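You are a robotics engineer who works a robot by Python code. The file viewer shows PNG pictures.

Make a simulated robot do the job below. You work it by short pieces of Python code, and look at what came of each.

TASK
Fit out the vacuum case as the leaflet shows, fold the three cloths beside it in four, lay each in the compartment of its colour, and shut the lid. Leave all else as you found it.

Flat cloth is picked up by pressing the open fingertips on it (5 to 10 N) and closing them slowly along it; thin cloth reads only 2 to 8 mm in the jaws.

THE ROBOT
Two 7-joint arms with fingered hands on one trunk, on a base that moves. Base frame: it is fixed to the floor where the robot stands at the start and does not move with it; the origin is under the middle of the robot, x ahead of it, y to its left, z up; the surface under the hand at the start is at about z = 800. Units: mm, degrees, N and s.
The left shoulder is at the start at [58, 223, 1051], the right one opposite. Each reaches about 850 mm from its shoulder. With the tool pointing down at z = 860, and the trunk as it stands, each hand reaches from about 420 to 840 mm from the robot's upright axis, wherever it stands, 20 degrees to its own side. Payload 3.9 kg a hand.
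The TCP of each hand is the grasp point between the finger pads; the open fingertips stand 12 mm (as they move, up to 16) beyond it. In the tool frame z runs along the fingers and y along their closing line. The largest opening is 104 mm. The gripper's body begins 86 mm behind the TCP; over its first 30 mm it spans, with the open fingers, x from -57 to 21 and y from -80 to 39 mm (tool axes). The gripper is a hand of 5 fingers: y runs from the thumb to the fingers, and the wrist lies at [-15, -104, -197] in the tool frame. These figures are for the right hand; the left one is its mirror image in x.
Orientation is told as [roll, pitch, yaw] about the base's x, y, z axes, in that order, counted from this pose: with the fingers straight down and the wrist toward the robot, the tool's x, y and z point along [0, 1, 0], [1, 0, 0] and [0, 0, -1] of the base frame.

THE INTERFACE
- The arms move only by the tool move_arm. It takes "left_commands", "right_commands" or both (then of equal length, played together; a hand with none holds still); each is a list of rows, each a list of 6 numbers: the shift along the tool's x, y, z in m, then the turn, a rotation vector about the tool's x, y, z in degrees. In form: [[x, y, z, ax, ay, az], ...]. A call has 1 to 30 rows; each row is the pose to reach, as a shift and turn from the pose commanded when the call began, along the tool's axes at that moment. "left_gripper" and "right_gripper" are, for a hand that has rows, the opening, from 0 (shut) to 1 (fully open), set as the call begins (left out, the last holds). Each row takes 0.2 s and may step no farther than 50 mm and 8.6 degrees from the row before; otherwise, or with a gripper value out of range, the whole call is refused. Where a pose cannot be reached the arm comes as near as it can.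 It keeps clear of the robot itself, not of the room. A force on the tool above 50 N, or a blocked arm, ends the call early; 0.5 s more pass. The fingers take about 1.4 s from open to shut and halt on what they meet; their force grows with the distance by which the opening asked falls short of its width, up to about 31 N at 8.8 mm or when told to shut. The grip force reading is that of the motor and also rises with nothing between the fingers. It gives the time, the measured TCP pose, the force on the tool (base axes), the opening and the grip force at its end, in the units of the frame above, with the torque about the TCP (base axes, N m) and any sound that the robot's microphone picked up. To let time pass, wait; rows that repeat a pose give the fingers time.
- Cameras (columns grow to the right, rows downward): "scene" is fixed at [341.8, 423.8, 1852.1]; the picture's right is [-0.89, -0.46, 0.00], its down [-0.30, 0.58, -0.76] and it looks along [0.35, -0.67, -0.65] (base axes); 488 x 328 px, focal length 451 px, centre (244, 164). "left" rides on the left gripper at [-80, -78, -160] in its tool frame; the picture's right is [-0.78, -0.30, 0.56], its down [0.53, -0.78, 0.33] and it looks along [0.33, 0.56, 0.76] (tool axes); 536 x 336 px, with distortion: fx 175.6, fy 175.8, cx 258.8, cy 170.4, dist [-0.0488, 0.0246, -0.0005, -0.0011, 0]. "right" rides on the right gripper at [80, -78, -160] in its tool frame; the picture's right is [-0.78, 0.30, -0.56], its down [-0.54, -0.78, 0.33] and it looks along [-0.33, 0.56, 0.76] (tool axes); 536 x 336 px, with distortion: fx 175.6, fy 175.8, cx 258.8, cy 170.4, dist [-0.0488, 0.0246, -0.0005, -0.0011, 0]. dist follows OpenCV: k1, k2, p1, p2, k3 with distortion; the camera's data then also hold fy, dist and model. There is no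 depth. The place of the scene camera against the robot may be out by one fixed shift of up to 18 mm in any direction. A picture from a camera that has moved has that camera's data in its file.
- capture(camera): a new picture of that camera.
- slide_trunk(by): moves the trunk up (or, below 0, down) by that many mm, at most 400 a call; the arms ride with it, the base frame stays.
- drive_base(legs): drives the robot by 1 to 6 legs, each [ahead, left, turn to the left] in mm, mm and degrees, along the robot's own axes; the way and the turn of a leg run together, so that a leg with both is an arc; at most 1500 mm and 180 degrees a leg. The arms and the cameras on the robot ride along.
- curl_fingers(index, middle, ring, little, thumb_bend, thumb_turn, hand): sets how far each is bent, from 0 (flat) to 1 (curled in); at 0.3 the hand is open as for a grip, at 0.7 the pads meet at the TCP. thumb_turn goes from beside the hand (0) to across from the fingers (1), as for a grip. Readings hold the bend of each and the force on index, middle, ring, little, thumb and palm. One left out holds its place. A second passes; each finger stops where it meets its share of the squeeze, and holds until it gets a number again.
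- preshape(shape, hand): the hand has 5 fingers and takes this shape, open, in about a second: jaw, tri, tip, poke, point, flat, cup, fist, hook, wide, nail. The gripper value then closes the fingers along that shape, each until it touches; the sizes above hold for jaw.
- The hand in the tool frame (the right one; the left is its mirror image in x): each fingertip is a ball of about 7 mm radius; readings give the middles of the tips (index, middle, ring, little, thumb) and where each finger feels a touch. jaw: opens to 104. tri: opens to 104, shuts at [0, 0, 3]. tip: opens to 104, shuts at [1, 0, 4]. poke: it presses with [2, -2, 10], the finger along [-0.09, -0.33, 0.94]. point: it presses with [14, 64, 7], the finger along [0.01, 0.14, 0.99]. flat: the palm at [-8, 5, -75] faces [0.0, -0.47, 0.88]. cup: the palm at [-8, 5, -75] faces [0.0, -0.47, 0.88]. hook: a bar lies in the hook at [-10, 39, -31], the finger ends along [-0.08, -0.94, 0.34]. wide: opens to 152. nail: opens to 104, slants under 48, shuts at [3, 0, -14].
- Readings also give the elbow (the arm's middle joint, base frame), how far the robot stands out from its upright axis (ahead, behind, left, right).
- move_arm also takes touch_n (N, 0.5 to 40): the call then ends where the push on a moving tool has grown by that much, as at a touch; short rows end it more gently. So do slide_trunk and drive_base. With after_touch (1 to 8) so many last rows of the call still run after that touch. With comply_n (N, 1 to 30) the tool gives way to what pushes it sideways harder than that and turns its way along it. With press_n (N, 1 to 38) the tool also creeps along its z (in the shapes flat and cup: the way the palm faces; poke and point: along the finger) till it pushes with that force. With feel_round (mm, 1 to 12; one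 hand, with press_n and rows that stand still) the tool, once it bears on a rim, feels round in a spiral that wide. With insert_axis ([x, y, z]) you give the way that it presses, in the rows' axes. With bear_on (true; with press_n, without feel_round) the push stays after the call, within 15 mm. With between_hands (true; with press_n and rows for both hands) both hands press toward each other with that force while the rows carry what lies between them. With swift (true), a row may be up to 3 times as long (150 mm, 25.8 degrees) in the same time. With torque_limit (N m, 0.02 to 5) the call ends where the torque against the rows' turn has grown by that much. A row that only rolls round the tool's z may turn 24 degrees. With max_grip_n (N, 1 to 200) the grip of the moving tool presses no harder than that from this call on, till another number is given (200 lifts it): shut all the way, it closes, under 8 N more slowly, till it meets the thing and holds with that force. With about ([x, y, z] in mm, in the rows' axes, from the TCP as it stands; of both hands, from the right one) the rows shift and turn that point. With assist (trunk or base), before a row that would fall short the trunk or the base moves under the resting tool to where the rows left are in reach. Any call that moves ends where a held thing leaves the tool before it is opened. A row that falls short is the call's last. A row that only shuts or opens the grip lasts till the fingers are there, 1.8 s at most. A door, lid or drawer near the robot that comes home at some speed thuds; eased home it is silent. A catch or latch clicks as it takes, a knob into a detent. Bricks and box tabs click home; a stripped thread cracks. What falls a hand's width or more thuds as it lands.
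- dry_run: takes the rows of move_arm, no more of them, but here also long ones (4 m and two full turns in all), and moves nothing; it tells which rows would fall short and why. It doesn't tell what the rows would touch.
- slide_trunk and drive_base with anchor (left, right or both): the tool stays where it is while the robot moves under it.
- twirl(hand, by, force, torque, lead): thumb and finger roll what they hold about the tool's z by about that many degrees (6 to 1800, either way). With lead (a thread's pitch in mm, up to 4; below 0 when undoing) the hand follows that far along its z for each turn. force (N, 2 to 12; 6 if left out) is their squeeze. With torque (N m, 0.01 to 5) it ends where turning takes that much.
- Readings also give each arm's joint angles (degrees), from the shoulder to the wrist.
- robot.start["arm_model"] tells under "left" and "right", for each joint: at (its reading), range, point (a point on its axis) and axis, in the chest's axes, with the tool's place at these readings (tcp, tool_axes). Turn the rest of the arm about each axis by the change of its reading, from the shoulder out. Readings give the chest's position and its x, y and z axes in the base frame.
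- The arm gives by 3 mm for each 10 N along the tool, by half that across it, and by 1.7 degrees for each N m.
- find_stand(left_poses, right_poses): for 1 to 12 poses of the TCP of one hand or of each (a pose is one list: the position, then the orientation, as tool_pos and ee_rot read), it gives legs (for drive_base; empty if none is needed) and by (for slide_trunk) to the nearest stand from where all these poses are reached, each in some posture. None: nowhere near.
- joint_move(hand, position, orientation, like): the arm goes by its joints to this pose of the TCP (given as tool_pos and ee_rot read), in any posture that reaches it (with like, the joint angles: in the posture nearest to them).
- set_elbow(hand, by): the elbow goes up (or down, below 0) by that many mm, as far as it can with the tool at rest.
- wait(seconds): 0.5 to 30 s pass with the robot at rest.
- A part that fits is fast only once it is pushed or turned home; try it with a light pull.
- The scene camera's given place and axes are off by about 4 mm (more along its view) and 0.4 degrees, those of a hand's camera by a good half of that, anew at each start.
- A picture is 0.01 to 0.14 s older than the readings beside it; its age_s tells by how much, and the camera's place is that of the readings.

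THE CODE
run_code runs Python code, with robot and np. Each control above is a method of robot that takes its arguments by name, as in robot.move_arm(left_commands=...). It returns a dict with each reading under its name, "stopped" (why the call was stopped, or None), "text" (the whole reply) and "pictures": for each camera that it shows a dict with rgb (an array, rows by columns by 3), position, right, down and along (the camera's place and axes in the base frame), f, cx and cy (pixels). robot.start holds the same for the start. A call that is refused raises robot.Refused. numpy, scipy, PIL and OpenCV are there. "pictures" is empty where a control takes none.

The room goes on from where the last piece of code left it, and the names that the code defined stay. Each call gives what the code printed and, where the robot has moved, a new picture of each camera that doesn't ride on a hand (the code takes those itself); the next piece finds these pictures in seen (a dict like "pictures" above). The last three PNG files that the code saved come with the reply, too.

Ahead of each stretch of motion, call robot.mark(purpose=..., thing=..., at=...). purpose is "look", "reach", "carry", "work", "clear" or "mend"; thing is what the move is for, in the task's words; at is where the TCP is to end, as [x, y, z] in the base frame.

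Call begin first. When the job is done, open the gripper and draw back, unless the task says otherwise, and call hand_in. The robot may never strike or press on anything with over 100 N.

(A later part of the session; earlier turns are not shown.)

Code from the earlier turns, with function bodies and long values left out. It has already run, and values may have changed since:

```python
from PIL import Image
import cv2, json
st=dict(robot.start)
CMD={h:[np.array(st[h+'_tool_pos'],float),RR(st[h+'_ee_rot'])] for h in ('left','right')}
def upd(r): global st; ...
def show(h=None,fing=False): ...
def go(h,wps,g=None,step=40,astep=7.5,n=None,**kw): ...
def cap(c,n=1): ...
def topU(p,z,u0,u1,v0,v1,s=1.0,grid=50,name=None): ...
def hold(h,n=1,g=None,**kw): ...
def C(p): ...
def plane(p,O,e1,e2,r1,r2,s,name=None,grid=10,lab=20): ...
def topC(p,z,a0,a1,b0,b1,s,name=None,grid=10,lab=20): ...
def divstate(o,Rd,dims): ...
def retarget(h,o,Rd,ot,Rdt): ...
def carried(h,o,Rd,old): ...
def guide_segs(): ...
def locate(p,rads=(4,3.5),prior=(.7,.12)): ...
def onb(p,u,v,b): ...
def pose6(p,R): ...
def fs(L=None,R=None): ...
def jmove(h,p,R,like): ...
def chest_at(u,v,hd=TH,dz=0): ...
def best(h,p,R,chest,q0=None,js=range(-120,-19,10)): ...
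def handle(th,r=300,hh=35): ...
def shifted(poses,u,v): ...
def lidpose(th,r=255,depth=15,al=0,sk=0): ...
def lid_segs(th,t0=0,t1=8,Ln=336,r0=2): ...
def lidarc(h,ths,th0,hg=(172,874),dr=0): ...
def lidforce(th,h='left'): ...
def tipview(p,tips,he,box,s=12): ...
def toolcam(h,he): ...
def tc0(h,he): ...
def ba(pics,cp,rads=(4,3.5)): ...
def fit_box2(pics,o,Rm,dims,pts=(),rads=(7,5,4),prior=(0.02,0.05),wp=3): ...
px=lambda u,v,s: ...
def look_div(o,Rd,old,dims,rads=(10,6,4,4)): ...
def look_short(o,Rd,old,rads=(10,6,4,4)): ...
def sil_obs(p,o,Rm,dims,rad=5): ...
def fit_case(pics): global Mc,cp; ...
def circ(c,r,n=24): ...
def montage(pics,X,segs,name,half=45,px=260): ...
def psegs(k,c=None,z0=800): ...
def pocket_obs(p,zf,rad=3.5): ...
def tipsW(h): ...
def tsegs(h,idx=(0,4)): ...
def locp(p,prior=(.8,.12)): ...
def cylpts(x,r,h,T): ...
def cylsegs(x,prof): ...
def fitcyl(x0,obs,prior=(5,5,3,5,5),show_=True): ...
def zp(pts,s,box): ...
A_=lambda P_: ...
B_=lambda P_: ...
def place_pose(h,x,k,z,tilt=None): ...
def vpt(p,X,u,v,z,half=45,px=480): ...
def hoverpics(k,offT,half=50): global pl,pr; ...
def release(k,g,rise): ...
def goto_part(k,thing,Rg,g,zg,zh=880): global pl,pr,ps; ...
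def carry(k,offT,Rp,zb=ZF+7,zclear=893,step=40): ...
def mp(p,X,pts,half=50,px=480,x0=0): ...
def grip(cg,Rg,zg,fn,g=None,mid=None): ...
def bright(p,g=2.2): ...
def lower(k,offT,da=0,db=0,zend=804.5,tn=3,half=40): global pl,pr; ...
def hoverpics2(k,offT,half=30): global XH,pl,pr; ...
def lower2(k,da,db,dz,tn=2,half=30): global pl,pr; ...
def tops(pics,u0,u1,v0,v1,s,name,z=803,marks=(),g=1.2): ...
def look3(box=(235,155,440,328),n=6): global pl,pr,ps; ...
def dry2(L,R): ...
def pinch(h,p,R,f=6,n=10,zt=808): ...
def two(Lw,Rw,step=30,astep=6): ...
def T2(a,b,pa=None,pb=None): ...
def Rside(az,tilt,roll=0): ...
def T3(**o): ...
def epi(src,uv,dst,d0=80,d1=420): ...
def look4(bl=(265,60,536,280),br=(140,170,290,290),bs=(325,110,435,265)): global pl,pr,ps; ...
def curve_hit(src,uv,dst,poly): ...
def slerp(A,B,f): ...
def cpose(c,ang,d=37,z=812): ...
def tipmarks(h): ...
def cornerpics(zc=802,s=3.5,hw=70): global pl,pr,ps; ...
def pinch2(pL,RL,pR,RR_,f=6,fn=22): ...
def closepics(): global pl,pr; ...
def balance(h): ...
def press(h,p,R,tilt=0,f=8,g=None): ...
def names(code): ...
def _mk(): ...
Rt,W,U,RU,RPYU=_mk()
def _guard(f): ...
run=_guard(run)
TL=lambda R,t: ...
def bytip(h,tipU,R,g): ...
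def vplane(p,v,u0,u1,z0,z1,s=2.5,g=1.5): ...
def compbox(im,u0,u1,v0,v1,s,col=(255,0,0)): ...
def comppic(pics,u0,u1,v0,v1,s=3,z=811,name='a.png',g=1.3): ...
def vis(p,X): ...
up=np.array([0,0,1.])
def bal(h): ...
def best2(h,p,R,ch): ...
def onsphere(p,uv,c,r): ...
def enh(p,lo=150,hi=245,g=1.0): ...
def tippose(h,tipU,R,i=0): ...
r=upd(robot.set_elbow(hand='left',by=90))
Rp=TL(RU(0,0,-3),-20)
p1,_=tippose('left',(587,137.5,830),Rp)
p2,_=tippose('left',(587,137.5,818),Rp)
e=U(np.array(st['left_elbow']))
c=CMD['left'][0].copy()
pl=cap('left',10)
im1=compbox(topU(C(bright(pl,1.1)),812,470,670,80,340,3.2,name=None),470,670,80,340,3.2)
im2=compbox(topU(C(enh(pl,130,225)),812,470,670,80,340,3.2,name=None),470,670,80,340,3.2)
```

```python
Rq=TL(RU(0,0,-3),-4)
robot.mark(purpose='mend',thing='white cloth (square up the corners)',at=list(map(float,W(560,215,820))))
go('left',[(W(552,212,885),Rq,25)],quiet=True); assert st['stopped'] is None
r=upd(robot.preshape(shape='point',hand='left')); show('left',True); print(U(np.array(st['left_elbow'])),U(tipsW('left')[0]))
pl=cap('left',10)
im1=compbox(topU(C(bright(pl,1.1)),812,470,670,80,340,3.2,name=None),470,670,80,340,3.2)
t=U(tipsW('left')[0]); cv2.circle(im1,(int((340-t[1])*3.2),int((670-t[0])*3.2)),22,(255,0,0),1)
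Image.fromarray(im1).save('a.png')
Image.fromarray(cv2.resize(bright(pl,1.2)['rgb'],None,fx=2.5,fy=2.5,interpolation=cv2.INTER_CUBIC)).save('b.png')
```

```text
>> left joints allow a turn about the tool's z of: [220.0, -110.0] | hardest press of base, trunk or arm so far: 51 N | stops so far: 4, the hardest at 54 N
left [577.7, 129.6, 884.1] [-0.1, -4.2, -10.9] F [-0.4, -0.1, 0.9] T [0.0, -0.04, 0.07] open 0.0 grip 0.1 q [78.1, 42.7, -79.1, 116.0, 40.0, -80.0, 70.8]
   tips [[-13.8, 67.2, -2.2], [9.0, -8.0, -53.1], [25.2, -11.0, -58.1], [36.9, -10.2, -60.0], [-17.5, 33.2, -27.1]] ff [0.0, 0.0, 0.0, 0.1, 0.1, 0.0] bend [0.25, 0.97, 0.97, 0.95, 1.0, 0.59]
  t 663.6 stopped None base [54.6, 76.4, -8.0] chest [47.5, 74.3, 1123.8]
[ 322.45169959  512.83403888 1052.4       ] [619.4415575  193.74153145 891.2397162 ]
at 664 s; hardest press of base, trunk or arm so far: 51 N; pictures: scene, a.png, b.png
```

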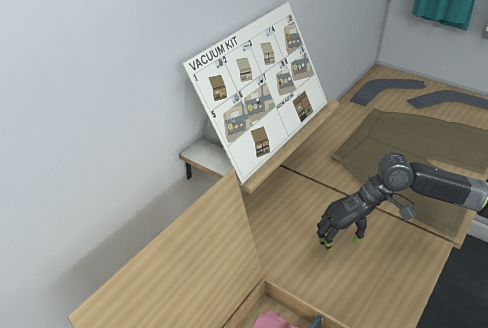

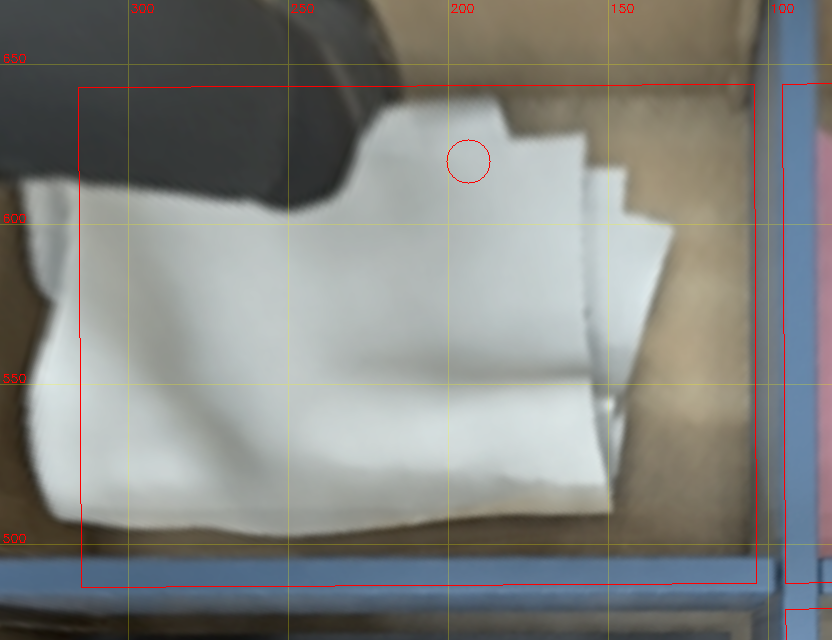

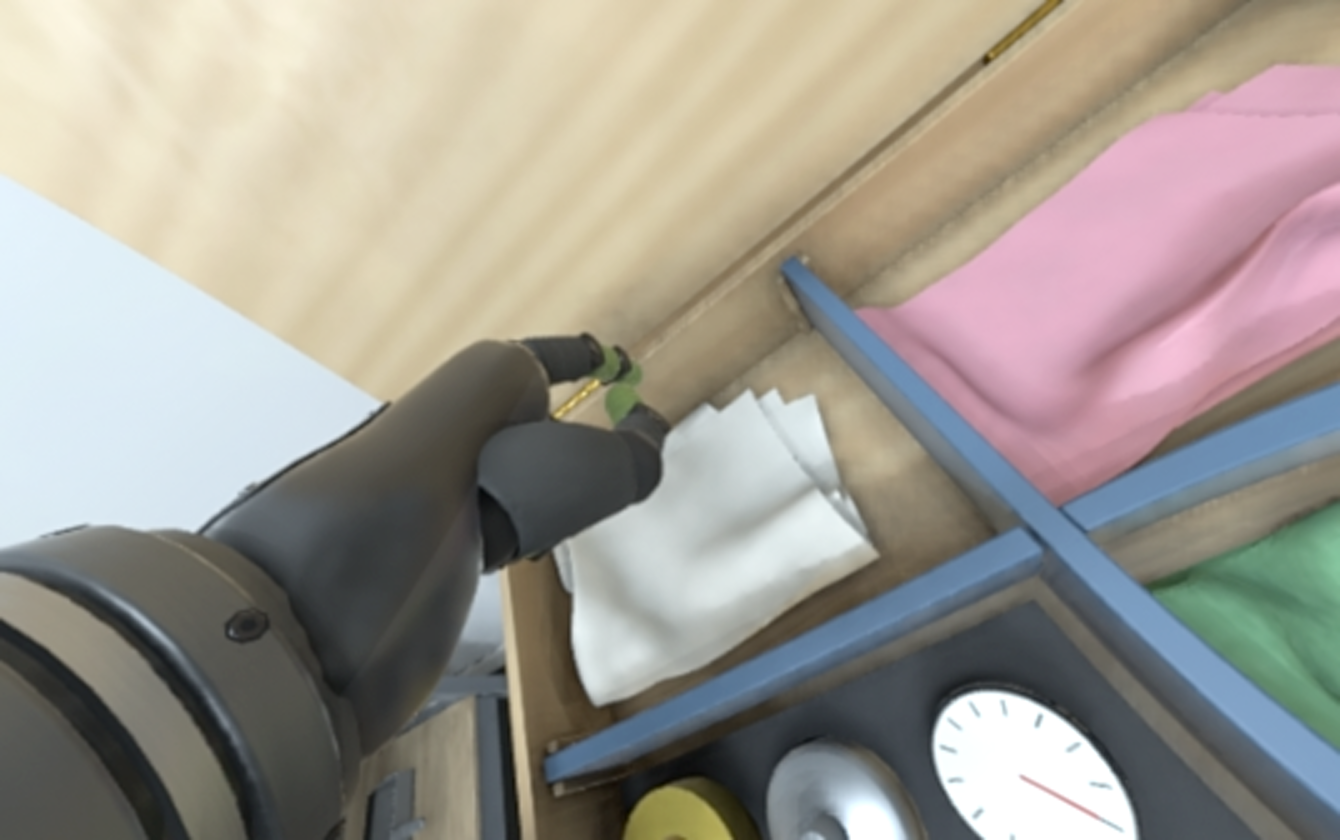

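```python
p1,_=tippose('left',(623,196,835),Rq); p2,_=tippose('left',(623.5,196,820),Rq)
go('left',[(p1,Rq,20)],quiet=True,touch_n=5); e=U(np.array(st['left_elbow'])); print(e); assert e[2]>950 and st['stopped'] is None
go('left',[(p2,Rq,15)],quiet=True)
hold('left',4,press_n=3.5,quiet=True); show('left',True); print(U(tipsW('left')[0]))
c=CMD['left'][0].copy(); d=W(-7,-33,0)
run(L=[(c+d*i/6,Rq) for i in range(1,7)]+[(c+d,Rq)],press_n=3.5,quiet=True); show('left',True); print(U(tipsW('left')[0]))
assert st['stopped'] is None
c=CMD['left'][0].copy()
go('left',[(c+up*25,Rq,13),(W(552,195,890),TL(RU(0,0,-15),-4),25)],quiet=True); show('left'); print(U(np.array(st['left_elbow'])))
pl=cap('left',10)
im1=compbox(topU(C(bright(pl,1.1)),812,470,670,80,340,3.2,name=None),470,670,80,340,3.2)
im2=compbox(topU(C(enh(pl,130,225)),812,470,670,80,340,3.2,name=None),470,670,80,340,3.2)
Image.fromarray(np.hstack([im1,im2])).save('a.png')
Image.fromarray(cv2.resize(bright(pl,1.2)['rgb'],None,fx=2.5,fy=2.5,interpolation=cv2.INTER_CUBIC)).save('b.png')
```

```text
>> left joints allow a turn about the tool's z of: [220.0, -110.0] | hardest press of base, trunk or arm so far: 51 N | stops so far: 4, the hardest at 54 N
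[ 313.77364506  508.552524   1027.3       ]
  >> left joints allow a turn about the tool's z of: [210.0, -110.0] | hardest press of base, trunk or arm so far: 51 N | stops so far: 4, the hardest at 54 N
  >> left joints allow a turn about the tool's z of: [210.0, -110.0] | hardest press of base, trunk or arm so far: 51 N | stops so far: 4, the hardest at 54 N
left [582.7, 131.0, 811.3] [0.0, -4.6, -11.0] F [-1.1, -0.3, 2.7] T [-0.03, -0.17, -0.01] open 0.0 grip 0.0 q [70.6, 41.7, -83.3, 110.9, 30.4, -72.2, 73.1]
   tips [[-13.6, 64.0, 0.1], [9.7, -7.7, -57.8], [24.8, -8.5, -63.2], [37.1, -9.0, -67.0], [-17.6, 29.6, -27.3]] ff [0.0, 0.1, 0.0, 0.1, 0.0, 0.0] bend [0.28, 1.0, 1.0, 1.0, 0.98, 0.87]
  t 668.1 stopped None base [54.6, 76.4, -8.0] chest [47.9, 76.1, 1125.4]
[621.11956001 196.07009588 816.33305327]
  >> left joints allow a turn about the tool's z of: [220.0, -110.0] | hardest press of base, trunk or arm so far: 51 N | stops so far: 4, the hardest at 54 N
left [572.8, 99.2, 810.6] [0.0, -4.5, -11.0] F [1.4, 1.5, 3.5] T [-0.06, -0.23, 0.14] open 0.0 grip 0.0 q [70.2, 36.6, -83.2, 110.4, 29.1, -76.3, 75.2]
   tips [[-13.6, 64.0, 0.1], [9.7, -7.7, -57.8], [24.8, -8.5, -63.2], [37.1, -9.0, -67.0], [-17.6, 29.6, -27.3]] ff [0.1, 0.0, 0.0, 0.0, 0.0, 0.1] bend [0.29, 1.0, 1.0, 1.0, 0.98, 0.87]
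  t 670.2 stopped None base [54.6, 76.4, -8.0] chest [48.1, 76.2, 1125.4]
[615.8650522  163.18276093 815.52169039]
  >> left joints allow a turn about the tool's z of: [210.0, -120.0] | hardest press of base, trunk or arm so far: 51 N | stops so far: 4, the hardest at 54 N
left [574.1, 114.4, 887.1] [-0.2, -3.2, -23.4] F [-1.1, -0.2, -0.4] T [0.0, -0.01, 0.02] open 0.0 grip 0.0 q [78.5, 43.4, -78.5, 114.1, 46.1, -71.5, 58.0]
  t 671.8 stopped None base [54.6, 76.3, -8.0] chest [48.2, 75.3, 1126.3]
[ 313.70710455  516.72660329 1058.9       ]
at 672 s; hardest press of base, trunk or arm so far: 51 N; pictures: scene, a.png, b.png
```

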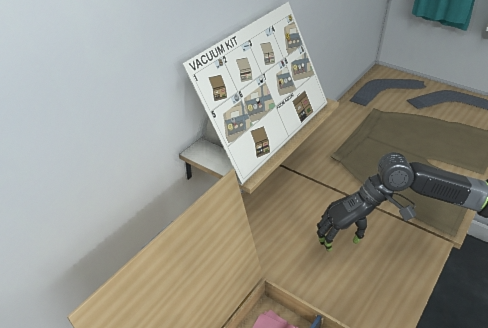

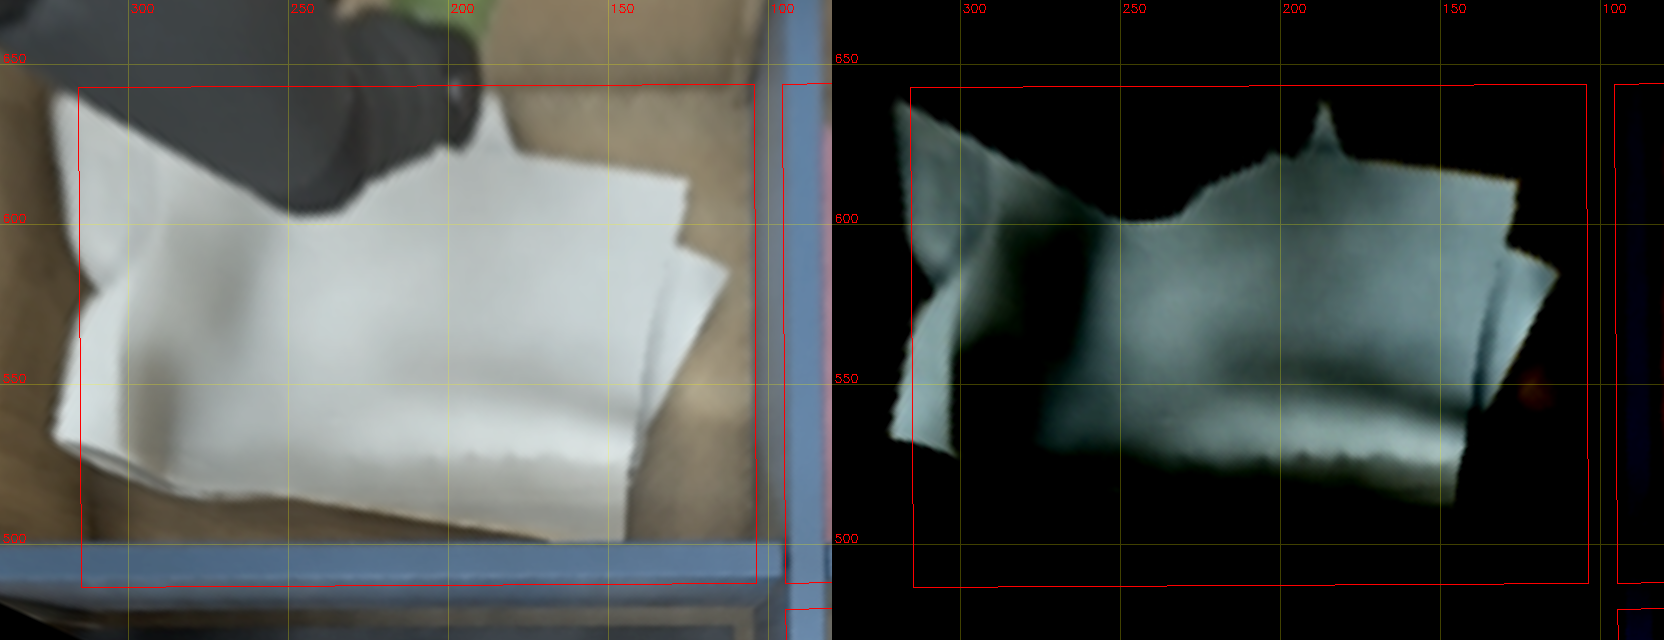

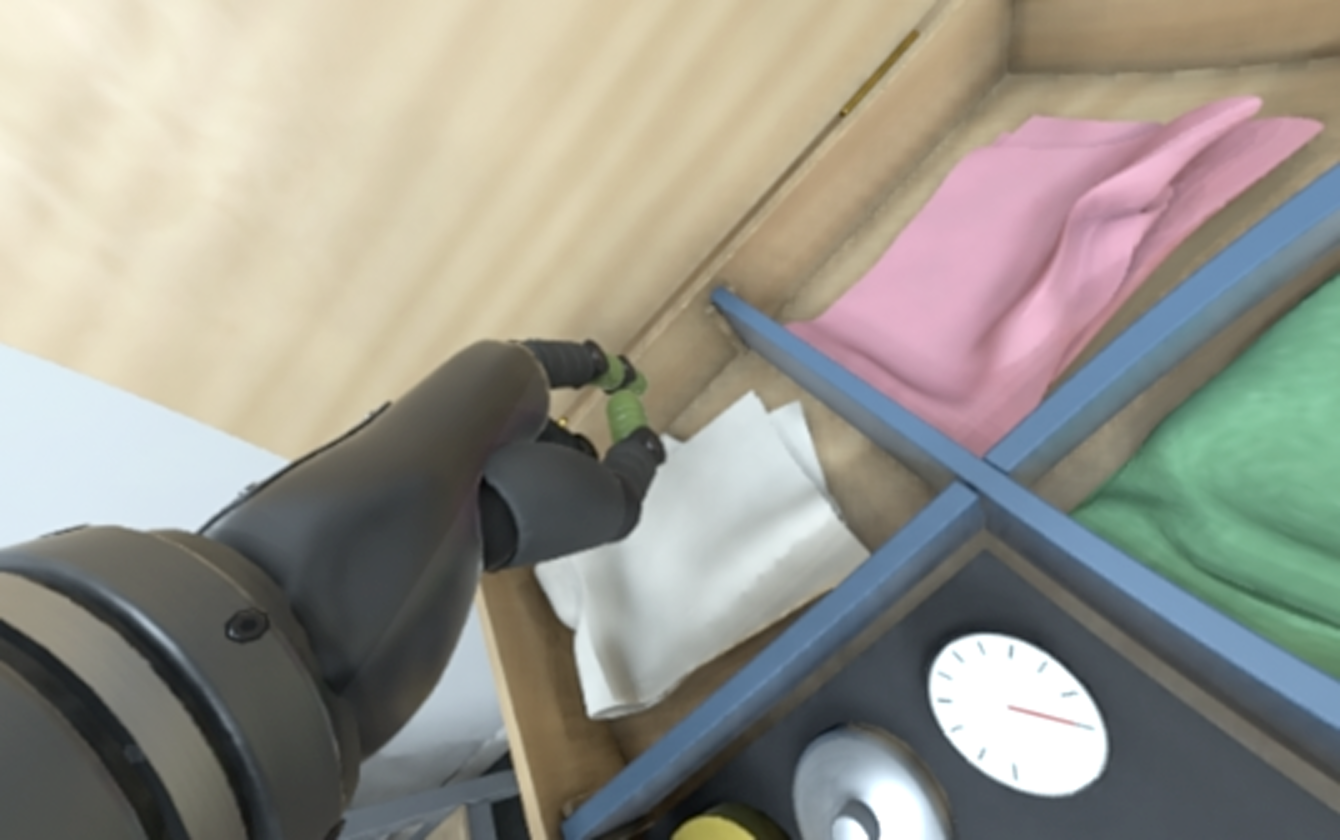

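```python
Rq=TL(RU(0,0,-3),-4)
robot.mark(purpose='mend',thing='white cloth (square up the corners)',at=list(map(float,W(565,170,812))))
p0,_=tippose('left',(628,195,862),Rq); p1,_=tippose('left',(631,195,835),Rq); p2,_=tippose('left',(631.5,195,819),Rq)
go('left',[(p0,Rq,20),(p1,Rq,14)],quiet=True,touch_n=5); assert st['stopped'] is None
go('left',[(p2,Rq,16)],quiet=True)
hold('left',4,press_n=3.5,quiet=True); show('left',True); print(U(tipsW('left')[0]))
c=CMD['left'][0].copy(); d=W(-5,-42,0)
run(L=[(c+d*i/7,Rq) for i in range(1,8)]+[(c+d,Rq)],press_n=3.5,quiet=True); show('left',True); print(U(tipsW('left')[0]))
assert st['stopped'] is None
c=CMD['left'][0].copy()
go('left',[(c+up*25,Rq,13),(W(562,185,890),TL(RU(0,0,-15),-4),25)],quiet=True); show('left'); print(U(np.array(st['left_elbow'])))
def whitepic(z=812):
    global pl
    pl=cap('left',10)
    im1=compbox(topU(C(bright(pl,1.1)),z,470,670,80,340,3.2,name=None),470,670,80,340,3.2)
    im2=compbox(topU(C(enh(pl,130,225)),z,470,670,80,340,3.2,name=None),470,670,80,340,3.2)
    Image.fromarray(np.hstack([im1,im2])).save('a.png')
    Image.fromarray(cv2.resize(bright(pl,1.2)['rgb'],None,fx=2.5,fy=2.5,interpolation=cv2.INTER_CUBIC)).save('b.png')
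whitepic()
```

```text
>> left joints allow a turn about the tool's z of: [210.0, -120.0] | hardest press of base, trunk or arm so far: 51 N | stops so far: 4, the hardest at 54 N
  >> left joints allow a turn about the tool's z of: [210.0, -120.0] | hardest press of base, trunk or arm so far: 51 N | stops so far: 4, the hardest at 54 N
  >> left joints allow a turn about the tool's z of: [210.0, -120.0] | hardest press of base, trunk or arm so far: 51 N | stops so far: 4, the hardest at 54 N
left [594.9, 129.6, 810.5] [0.1, -3.7, -11.6] F [-2.0, 0.8, 1.0] T [-0.05, -0.15, 0.02] open 95.9 grip 0.1 q [70.8, 40.6, -82.3, 107.9, 32.4, -71.0, 70.2]
   tips [[-14.1, 63.3, -1.3], [9.7, -7.7, -57.8], [24.8, -8.5, -63.2], [37.1, -9.0, -67.0], [-17.6, 29.6, -27.3]] ff [0.0, 0.0, 0.1, 0.0, 0.0, 0.0] bend [0.29, 1.0, 1.0, 1.0, 0.98, 0.87]
  t 676.8 stopped None base [54.6, 76.4, -8.0] chest [47.9, 75.1, 1126.3]
[632.47152987 195.30613977 815.85762561]
  >> left joints allow a turn about the tool's z of: [210.0, -120.0] | hardest press of base, trunk or arm so far: 51 N | stops so far: 4, the hardest at 54 N
left [585.1, 88.8, 810.6] [-0.1, -4.2, -10.4] F [-0.4, 2.7, 5.6] T [-0.12, -0.32, 0.19] open 0.1 grip 0.0 q [70.2, 33.9, -82.1, 106.7, 29.7, -76.3, 74.1]
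   tips [[-14.0, 62.6, -0.3], [9.7, -7.7, -57.8], [24.8, -8.5, -63.2], [37.1, -9.0, -67.0], [-17.6, 29.6, -27.3]] ff [0.0, 0.0, 0.0, 0.1, 0.0, 0.0] bend [0.28, 1.0, 1.0, 1.0, 0.98, 0.87]
  t 678.7 stopped None base [54.6, 76.4, -8.0] chest [47.7, 75.6, 1124.8]
[628.27734028 154.95947091 815.50827401]
  >> left joints allow a turn about the tool's z of: [200.0, -130.0] | hardest press of base, trunk or arm so far: 51 N | stops so far: 4, the hardest at 54 N
left [582.4, 101.1, 888.4] [0.0, -3.3, -23.9] F [0.8, 0.1, -0.1] T [0.01, 0.01, 0.0] open 95.9 grip 0.1 q [78.5, 40.7, -77.8, 111.6, 46.0, -71.9, 57.0]
  t 680.4 stopped None base [54.6, 76.4, -8.0] chest [47.3, 75.4, 1125.9]
[ 327.1273997   505.62724844 1053.9       ]
at 680 s; hardest press of base, trunk or arm so far: 51 N; pictures: scene, a.png, b.png
```

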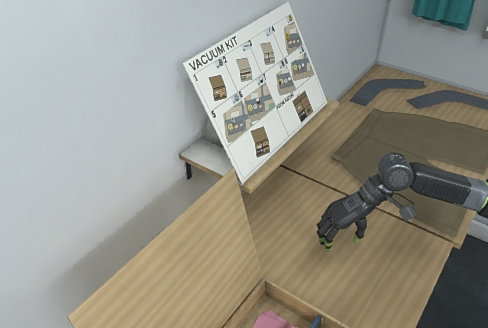

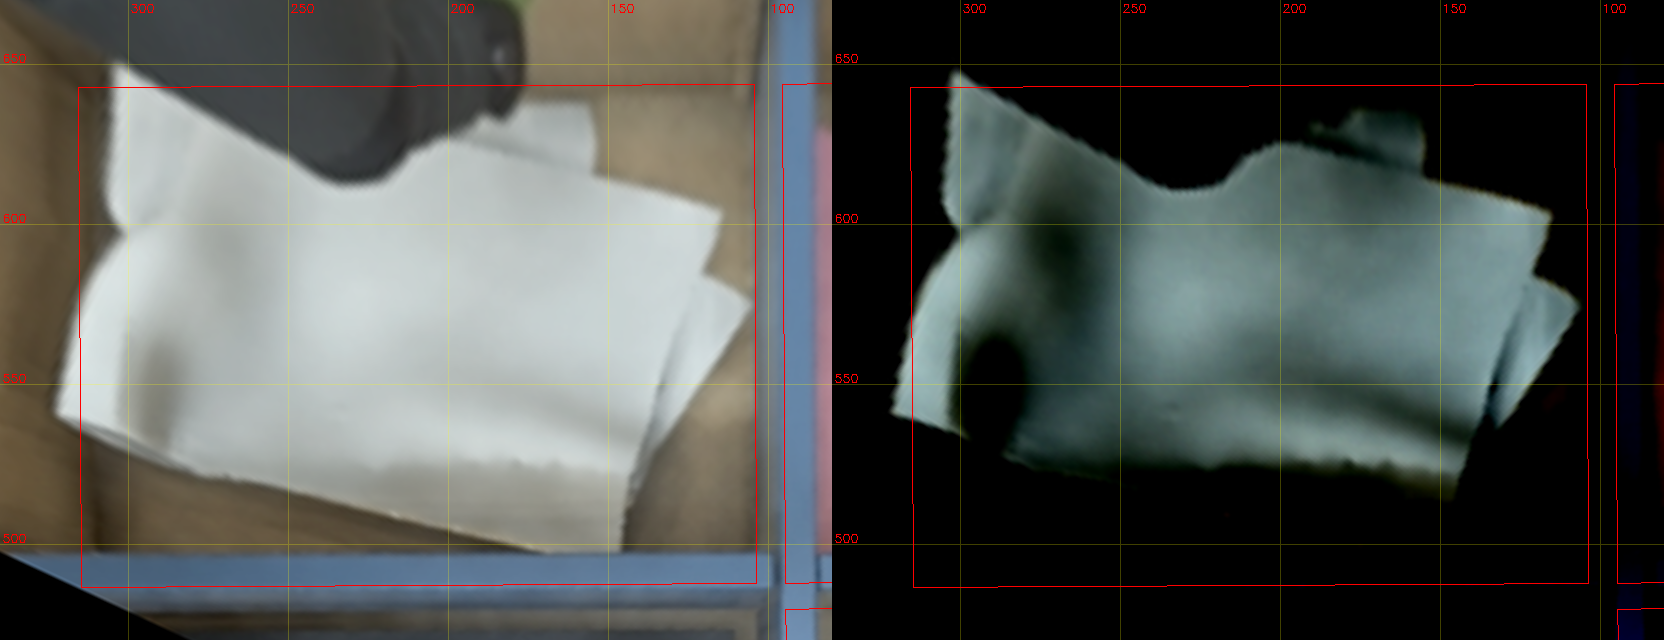

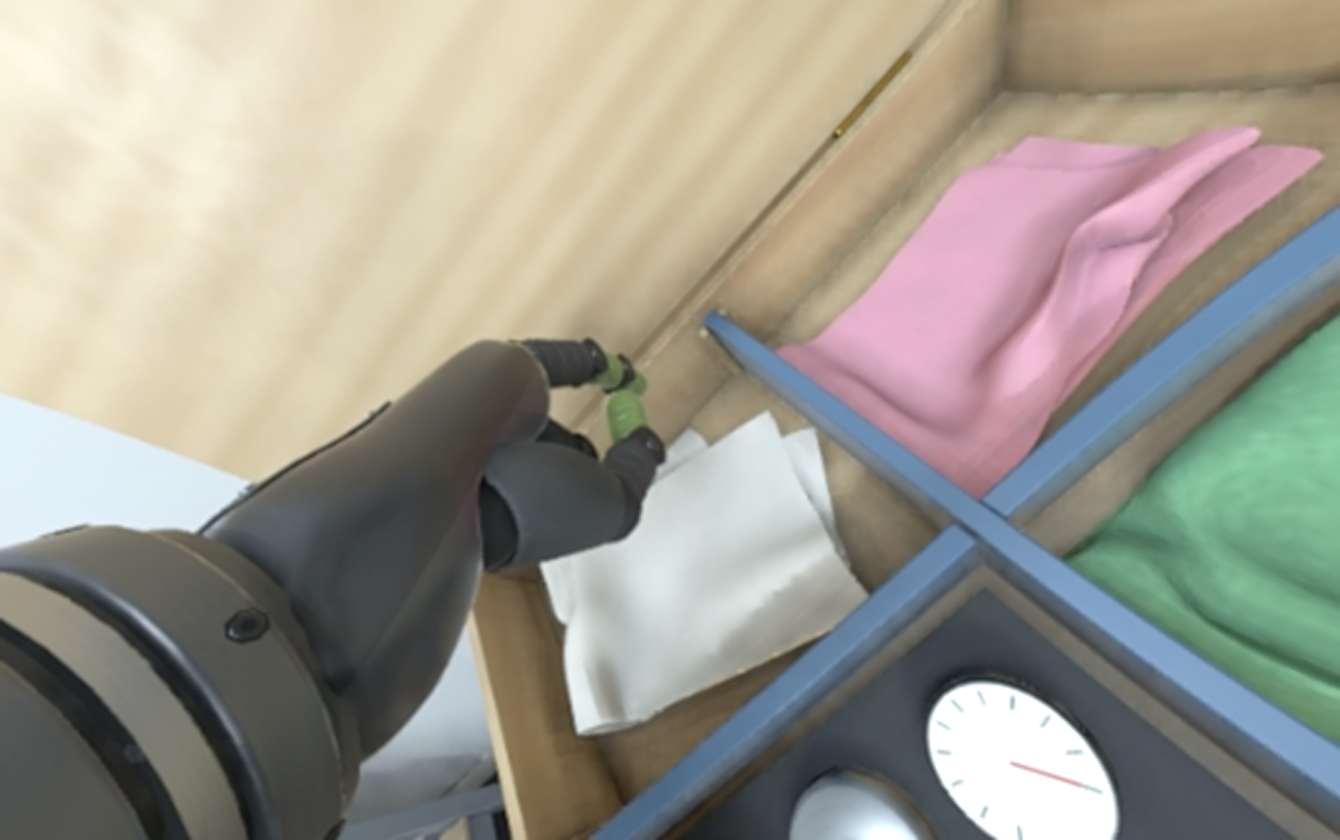

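```python
p0,_=tippose('left',(585,145,858),Rq); p1,_=tippose('left',(581,141,838),Rq); p2,_=tippose('left',(581,141,823),Rq)
go('left',[(p0,Rq,25),(p1,Rq,12)],quiet=True,touch_n=5); assert st['stopped'] is None
go('left',[(p2,Rq,16)],quiet=True)
hold('left',4,press_n=2.5,quiet=True); show('left',True); print(U(tipsW('left')[0]))
c=CMD['left'][0].copy(); d=W(33,24,0)
run(L=[(c+d*i/7,Rq) for i in range(1,8)]+[(c+d,Rq)],press_n=2.5,quiet=True); show('left',True); print(U(tipsW('left')[0]))
assert st['stopped'] is None
c=CMD['left'][0].copy()
go('left',[(c+up*25,Rq,13),(W(566,175,895),TL(RU(0,0,-20),-4),25)],quiet=True); show('left'); print(U(np.array(st['left_elbow'])))
whitepic()
```

```text
>> left joints allow a turn about the tool's z of: [230.0, -100.0] | hardest press of base, trunk or arm so far: 51 N | stops so far: 4, the hardest at 54 N
  >> left joints allow a turn about the tool's z of: [230.0, -100.0] | hardest press of base, trunk or arm so far: 51 N | stops so far: 4, the hardest at 54 N
  >> left joints allow a turn about the tool's z of: [230.0, -100.0] | hardest press of base, trunk or arm so far: 51 N | stops so far: 4, the hardest at 54 N
left [536.0, 82.1, 814.8] [0.0, -3.0, -11.8] F [1.4, 0.0, 0.6] T [-0.07, 0.09, -0.03] open 95.9 grip 0.0 q [69.8, 34.5, -83.7, 115.4, 28.9, -82.0, 78.3]
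   tips [[-14.2, 62.2, 0.1], [9.7, -7.7, -57.8], [24.8, -8.5, -63.2], [37.1, -9.0, -67.0], [-18.4, 31.2, -26.4]] ff [0.0, 0.0, 0.0, 0.0, 1.4, 0.0] bend [0.29, 1.0, 1.0, 1.0, 0.98, 0.87]
  t 685.7 stopped None base [54.6, 76.4, -8.0] chest [47.2, 75.3, 1126.0]
[579.91600998 139.63721099 817.95543352]
  >> left joints allow a turn about the tool's z of: [220.0, -110.0] | hardest press of base, trunk or arm so far: 51 N | stops so far: 4, the hardest at 54 N
left [571.5, 99.5, 812.2] [0.2, -4.2, -11.4] F [-0.8, 0.4, 1.4] T [-0.01, -0.05, -0.03] open 95.9 grip 0.1 q [70.1, 36.7, -82.5, 110.8, 29.6, -76.7, 74.3]
   tips [[-13.1, 62.9, 0.0], [9.7, -7.7, -57.8], [24.8, -8.5, -63.2], [37.1, -9.0, -67.0], [-18.1, 30.6, -26.0]] ff [0.1, 0.1, 0.0, 0.0, 0.1, 0.1] bend [0.29, 1.0, 1.0, 1.0, 0.99, 0.87]
  t 687.7 stopped None base [54.6, 76.4, -8.0] chest [47.0, 75.3, 1126.0]
[613.37089165 163.41374599 816.76107787]
  >> left joints allow a turn about the tool's z of: [200.0, -130.0] | hardest press of base, trunk or arm so far: 51 N | stops so far: 4, the hardest at 54 N
left [584.7, 93.9, 896.7] [0.0, -4.2, -28.1] F [-0.1, 0.2, 0.2] T [0.02, 0.0, 0.02] open 95.9 grip 0.1 q [79.5, 40.7, -77.9, 110.4, 48.1, -68.6, 52.6]
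  t 689.3 stopped None base [54.6, 76.3, -8.0] chest [47.9, 74.5, 1125.4]
[ 328.81174455  504.45550512 1060.2       ]
at 689 s; hardest press of base, trunk or arm so far: 51 N; pictures: scene, a.png, b.png
```

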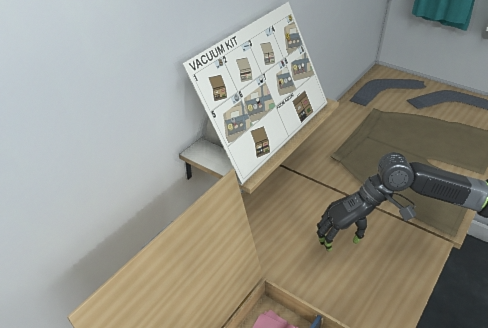

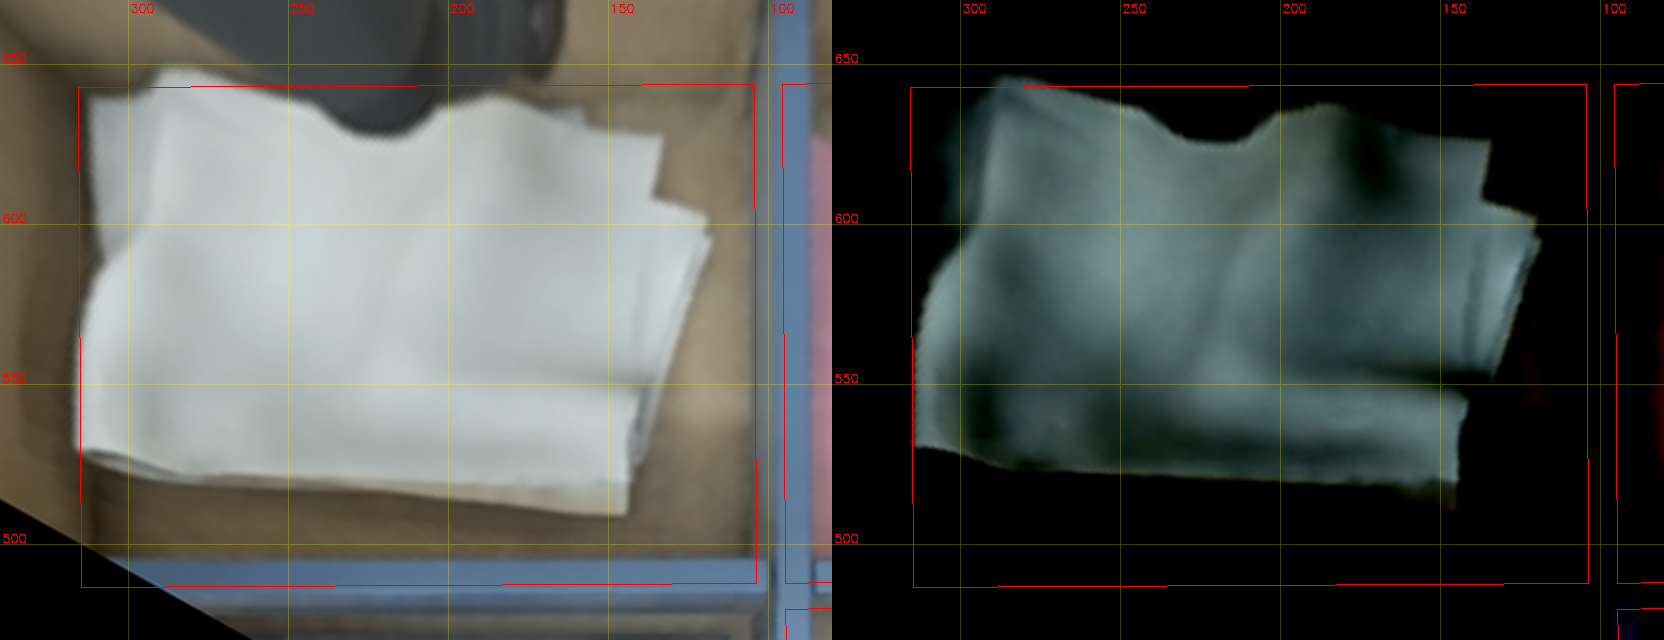

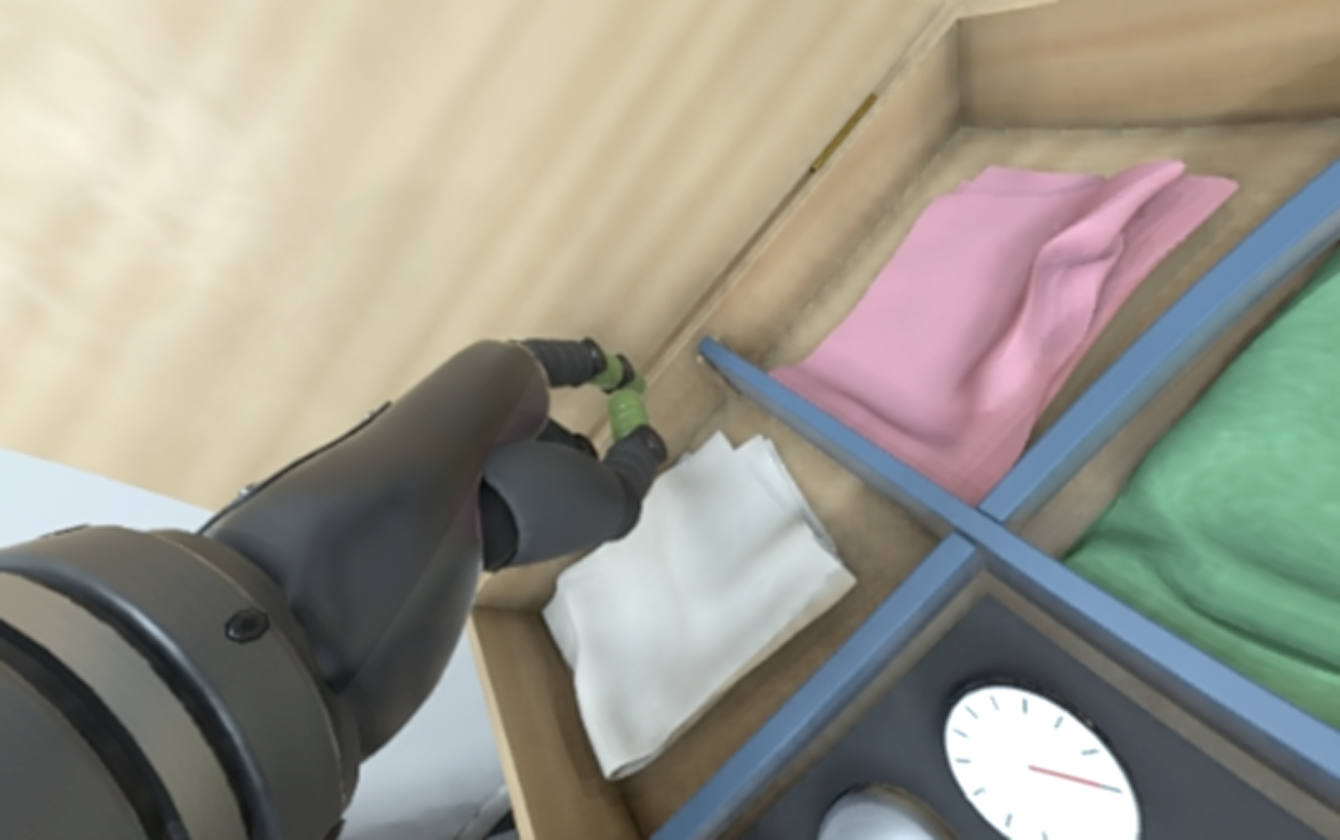

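```python
Rq=TL(RU(0,0,-20),-2)
p1,_=tippose('left',(600,160,842),Rq); p2,_=tippose('left',(600,160,824),Rq)
go('left',[(p1,Rq,22)],quiet=True,touch_n=5); assert st['stopped'] is None
go('left',[(p2,Rq,18)],quiet=True)
hold('left',4,press_n=2.5,quiet=True); show('left',True); print(U(tipsW('left')[0]))
c=CMD['left'][0].copy(); d=W(3,19,0)
run(L=[(c+d*i/4,Rq) for i in range(1,5)]+[(c+d,Rq)],press_n=2.5,quiet=True); print(U(tipsW('left')[0]))
assert st['stopped'] is None
c=CMD['left'][0].copy(); p3,_=tippose('left',(600,135,868),Rq)
go('left',[(c+up*22,Rq,12),(p3,Rq,25)],quiet=True); show('left'); print(U(np.array(st['left_elbow'])))
whitepic()
```

```text
>> left joints allow a turn about the tool's z of: [200.0, -130.0] | hardest press of base, trunk or arm so far: 51 N | stops so far: 4, the hardest at 54 N
  >> left joints allow a turn about the tool's z of: [200.0, -130.0] | hardest press of base, trunk or arm so far: 51 N | stops so far: 4, the hardest at 54 N
  >> left joints allow a turn about the tool's z of: [200.0, -130.0] | hardest press of base, trunk or arm so far: 51 N | stops so far: 4, the hardest at 54 N
left [569.7, 113.3, 817.6] [0.0, -2.3, -28.1] F [0.4, -0.4, -0.7] T [0.0, 0.01, 0.01] open 95.9 grip 0.1 q [70.5, 43.3, -80.7, 110.6, 40.1, -63.1, 54.0]
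   tips [[-12.8, 61.8, -0.7], [9.7, -7.7, -57.8], [24.8, -8.5, -63.2], [37.1, -9.0, -67.0], [-18.1, 30.6, -26.0]] ff [0.0, 0.0, 0.0, 0.1, 0.1, 0.1] bend [0.29, 1.0, 1.0, 1.0, 0.99, 0.87]
  t 694.2 stopped None base [54.6, 76.4, -8.0] chest [47.8, 74.5, 1125.4]
[601.39538021 160.35271456 820.77958086]
  >> left joints allow a turn about the tool's z of: [200.0, -130.0] | hardest press of base, trunk or arm so far: 51 N | stops so far: 4, the hardest at 54 N
[606.55104561 177.17965422 817.00397053]
  >> left joints allow a turn about the tool's z of: [200.0, -130.0] | hardest press of base, trunk or arm so far: 51 N | stops so far: 4, the hardest at 54 N
left [562.2, 91.0, 863.6] [0.5, -1.8, -27.8] F [-0.1, 0.5, -0.1] T [0.01, 0.01, -0.01] open 0.1 grip 0.1 q [74.9, 39.5, -77.9, 112.5, 44.4, -71.4, 54.9]
  t 697.2 stopped None base [54.6, 76.4, -8.0] chest [47.8, 74.1, 1125.4]
[ 324.37632756  500.17916602 1039.1       ]
at 697 s; hardest press of base, trunk or arm so far: 51 N; pictures: scene, a.png, b.png
```

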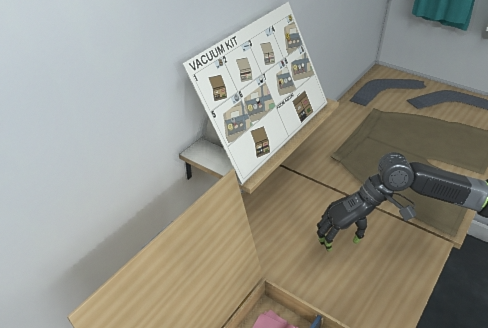

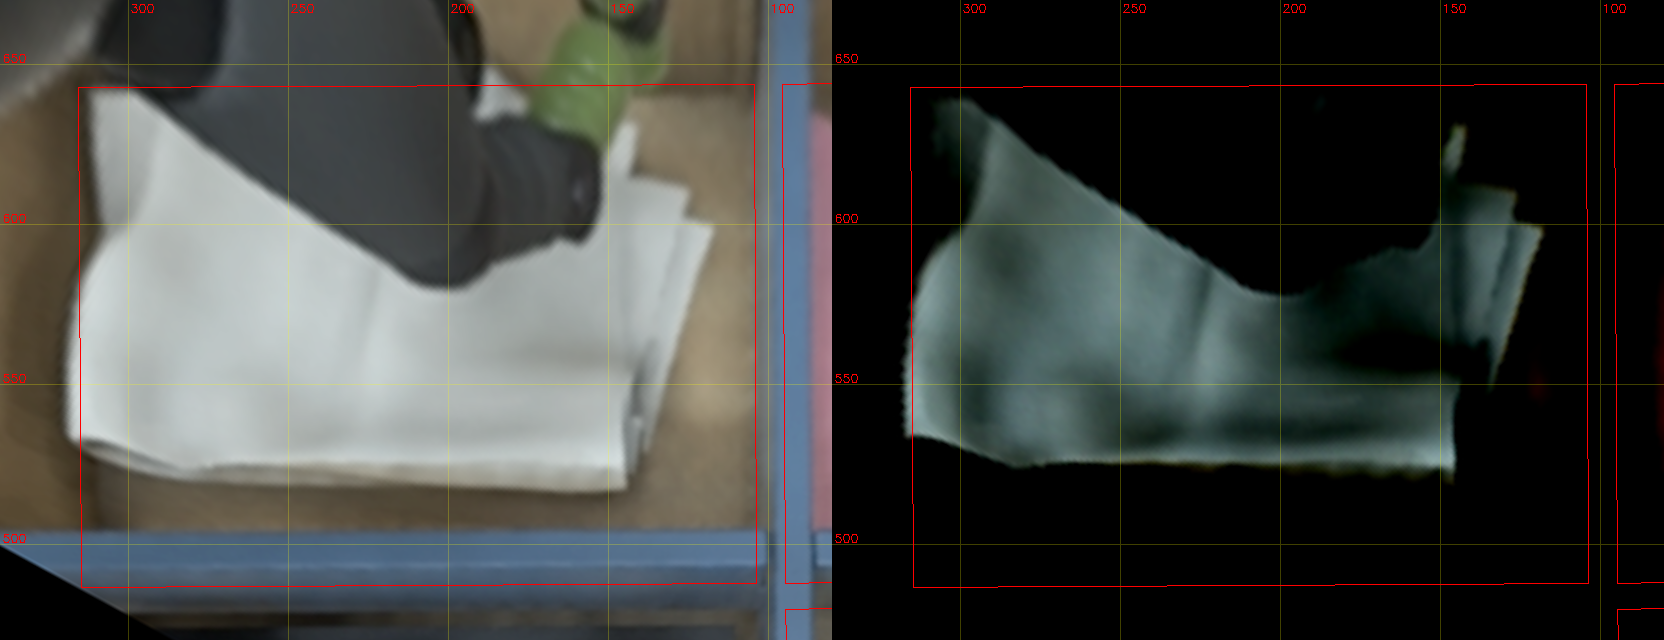

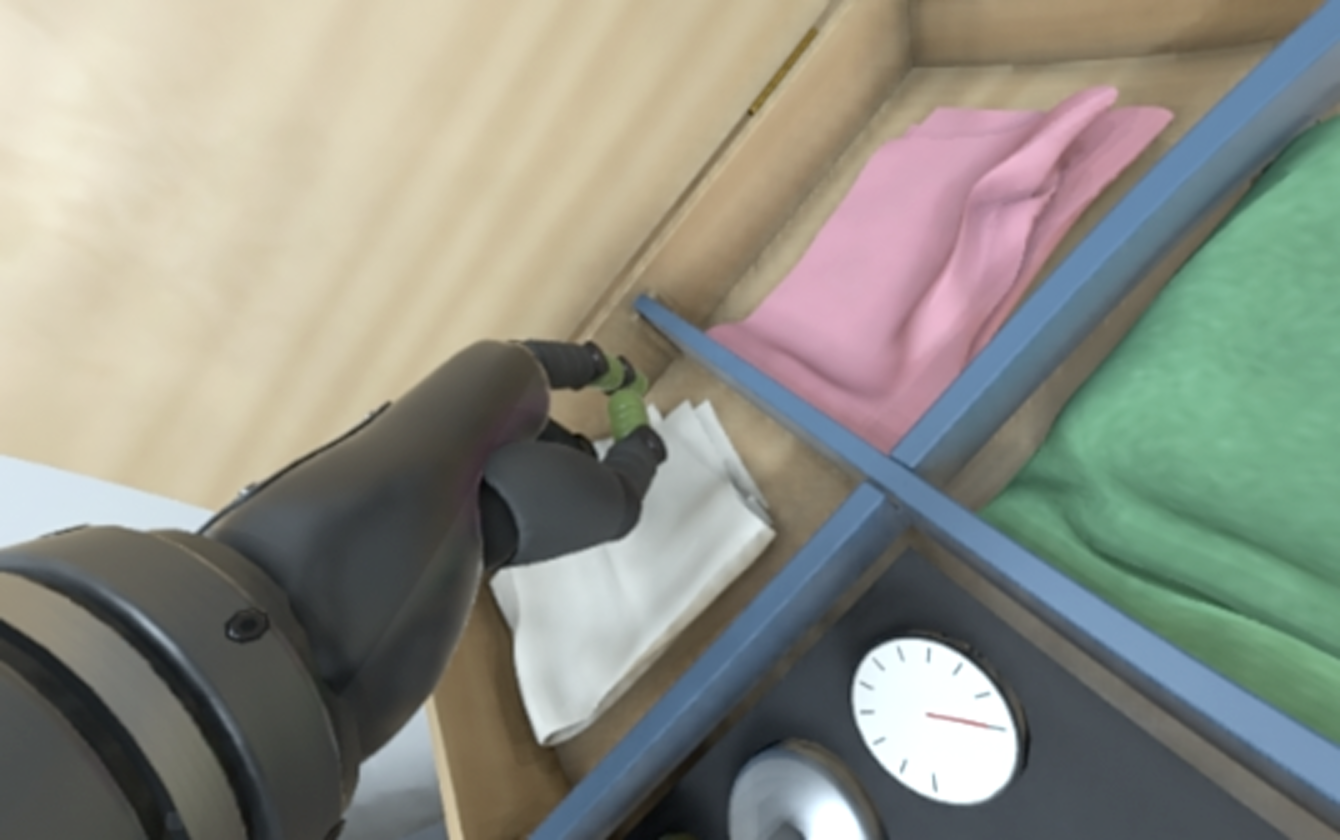

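```python
p1,_=tippose('left',(588,124.5,836),Rq); p2,_=tippose('left',(588,124,817),Rq)
go('left',[(p1,Rq,18)],quiet=True,touch_n=5); assert st['stopped'] is None
go('left',[(p2,Rq,19)],quiet=True)
hold('left',3,press_n=3.5,quiet=True); show('left',True); print(U(tipsW('left')[0]))
c=CMD['left'][0].copy(); d=W(28,6,0)
run(L=[(c+d*i/6,Rq) for i in range(1,7)]+[(c+d,Rq)],press_n=3.5,quiet=True); show('left',True); print(U(tipsW('left')[0]))
assert st['stopped'] is None
c=CMD['left'][0].copy()
go('left',[(c+up*24,Rq,12),(W(562,135,905),TL(RU(0,0,-40),-4),25)],quiet=True); show('left'); print(U(np.array(st['left_elbow'])))
whitepic()
```

```text
>> left joints allow a turn about the tool's z of: [210.0, -120.0] | hardest press of base, trunk or arm so far: 51 N | stops so far: 4, the hardest at 54 N
  >> left joints allow a turn about the tool's z of: [200.0, -120.0] | hardest press of base, trunk or arm so far: 51 N | stops so far: 4, the hardest at 54 N
  >> left joints allow a turn about the tool's z of: [200.0, -120.0] | hardest press of base, trunk or arm so far: 51 N | stops so far: 4, the hardest at 54 N
left [552.2, 81.3, 813.2] [0.4, -1.9, -27.7] F [-1.4, 0.6, 3.0] T [-0.14, -0.19, 0.03] open 96.0 grip 0.1 q [69.7, 37.9, -81.4, 111.2, 36.5, -67.8, 58.5]
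   tips [[-14.3, 62.7, 0.4], [9.7, -7.7, -57.8], [24.8, -8.5, -63.2], [37.1, -9.0, -67.0], [-18.1, 30.6, -26.0]] ff [0.0, 0.1, 0.0, 0.0, 0.0, 0.1] bend [0.29, 1.0, 1.0, 1.0, 0.99, 0.87]
  t 701.0 stopped None base [54.6, 76.4, -8.0] chest [46.2, 75.4, 1126.3]
[589.27306122 124.82797726 814.7792822 ]
  >> left joints allow a turn about the tool's z of: [190.0, -140.0] | hardest press of base, trunk or arm so far: 51 N | stops so far: 4, the hardest at 54 N
left [581.2, 82.7, 811.5] [0.0, -2.0, -28.4] F [-0.8, 1.4, 1.3] T [-0.06, -0.03, -0.02] open 96.0 grip 0.0 q [70.5, 37.1, -80.6, 105.1, 39.8, -64.0, 53.6]
   tips [[-12.7, 62.4, 0.6], [9.7, -7.7, -57.8], [24.8, -8.5, -63.2], [37.1, -9.0, -67.0], [-18.1, 30.6, -26.0]] ff [1.0, 0.1, 0.0, 0.0, 0.0, 0.0] bend [0.29, 1.0, 1.0, 1.0, 0.99, 0.87]
  t 703.0 stopped None base [54.6, 76.4, -8.0] chest [46.4, 75.3, 1126.3]
[617.62318747 131.29085673 813.0780941 ]
  >> left joints allow a turn about the tool's z of: [180.0, -150.0] | hardest press of base, trunk or arm so far: 51 N | stops so far: 4, the hardest at 54 N
left [575.9, 53.4, 904.9] [-0.2, -3.8, -48.2] F [0.0, 0.2, 0.6] T [-0.03, 0.01, 0.02] open 96.0 grip 0.1 q [80.6, 37.4, -76.9, 105.1, 61.3, -60.4, 29.7]
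  t 704.7 stopped None base [54.6, 76.3, -8.0] chest [47.9, 75.0, 1126.4]
[ 339.51944309  491.14666625 1062.2       ]
at 705 s; hardest press of base, trunk or arm so far: 51 N; pictures: scene, a.png, b.png
```

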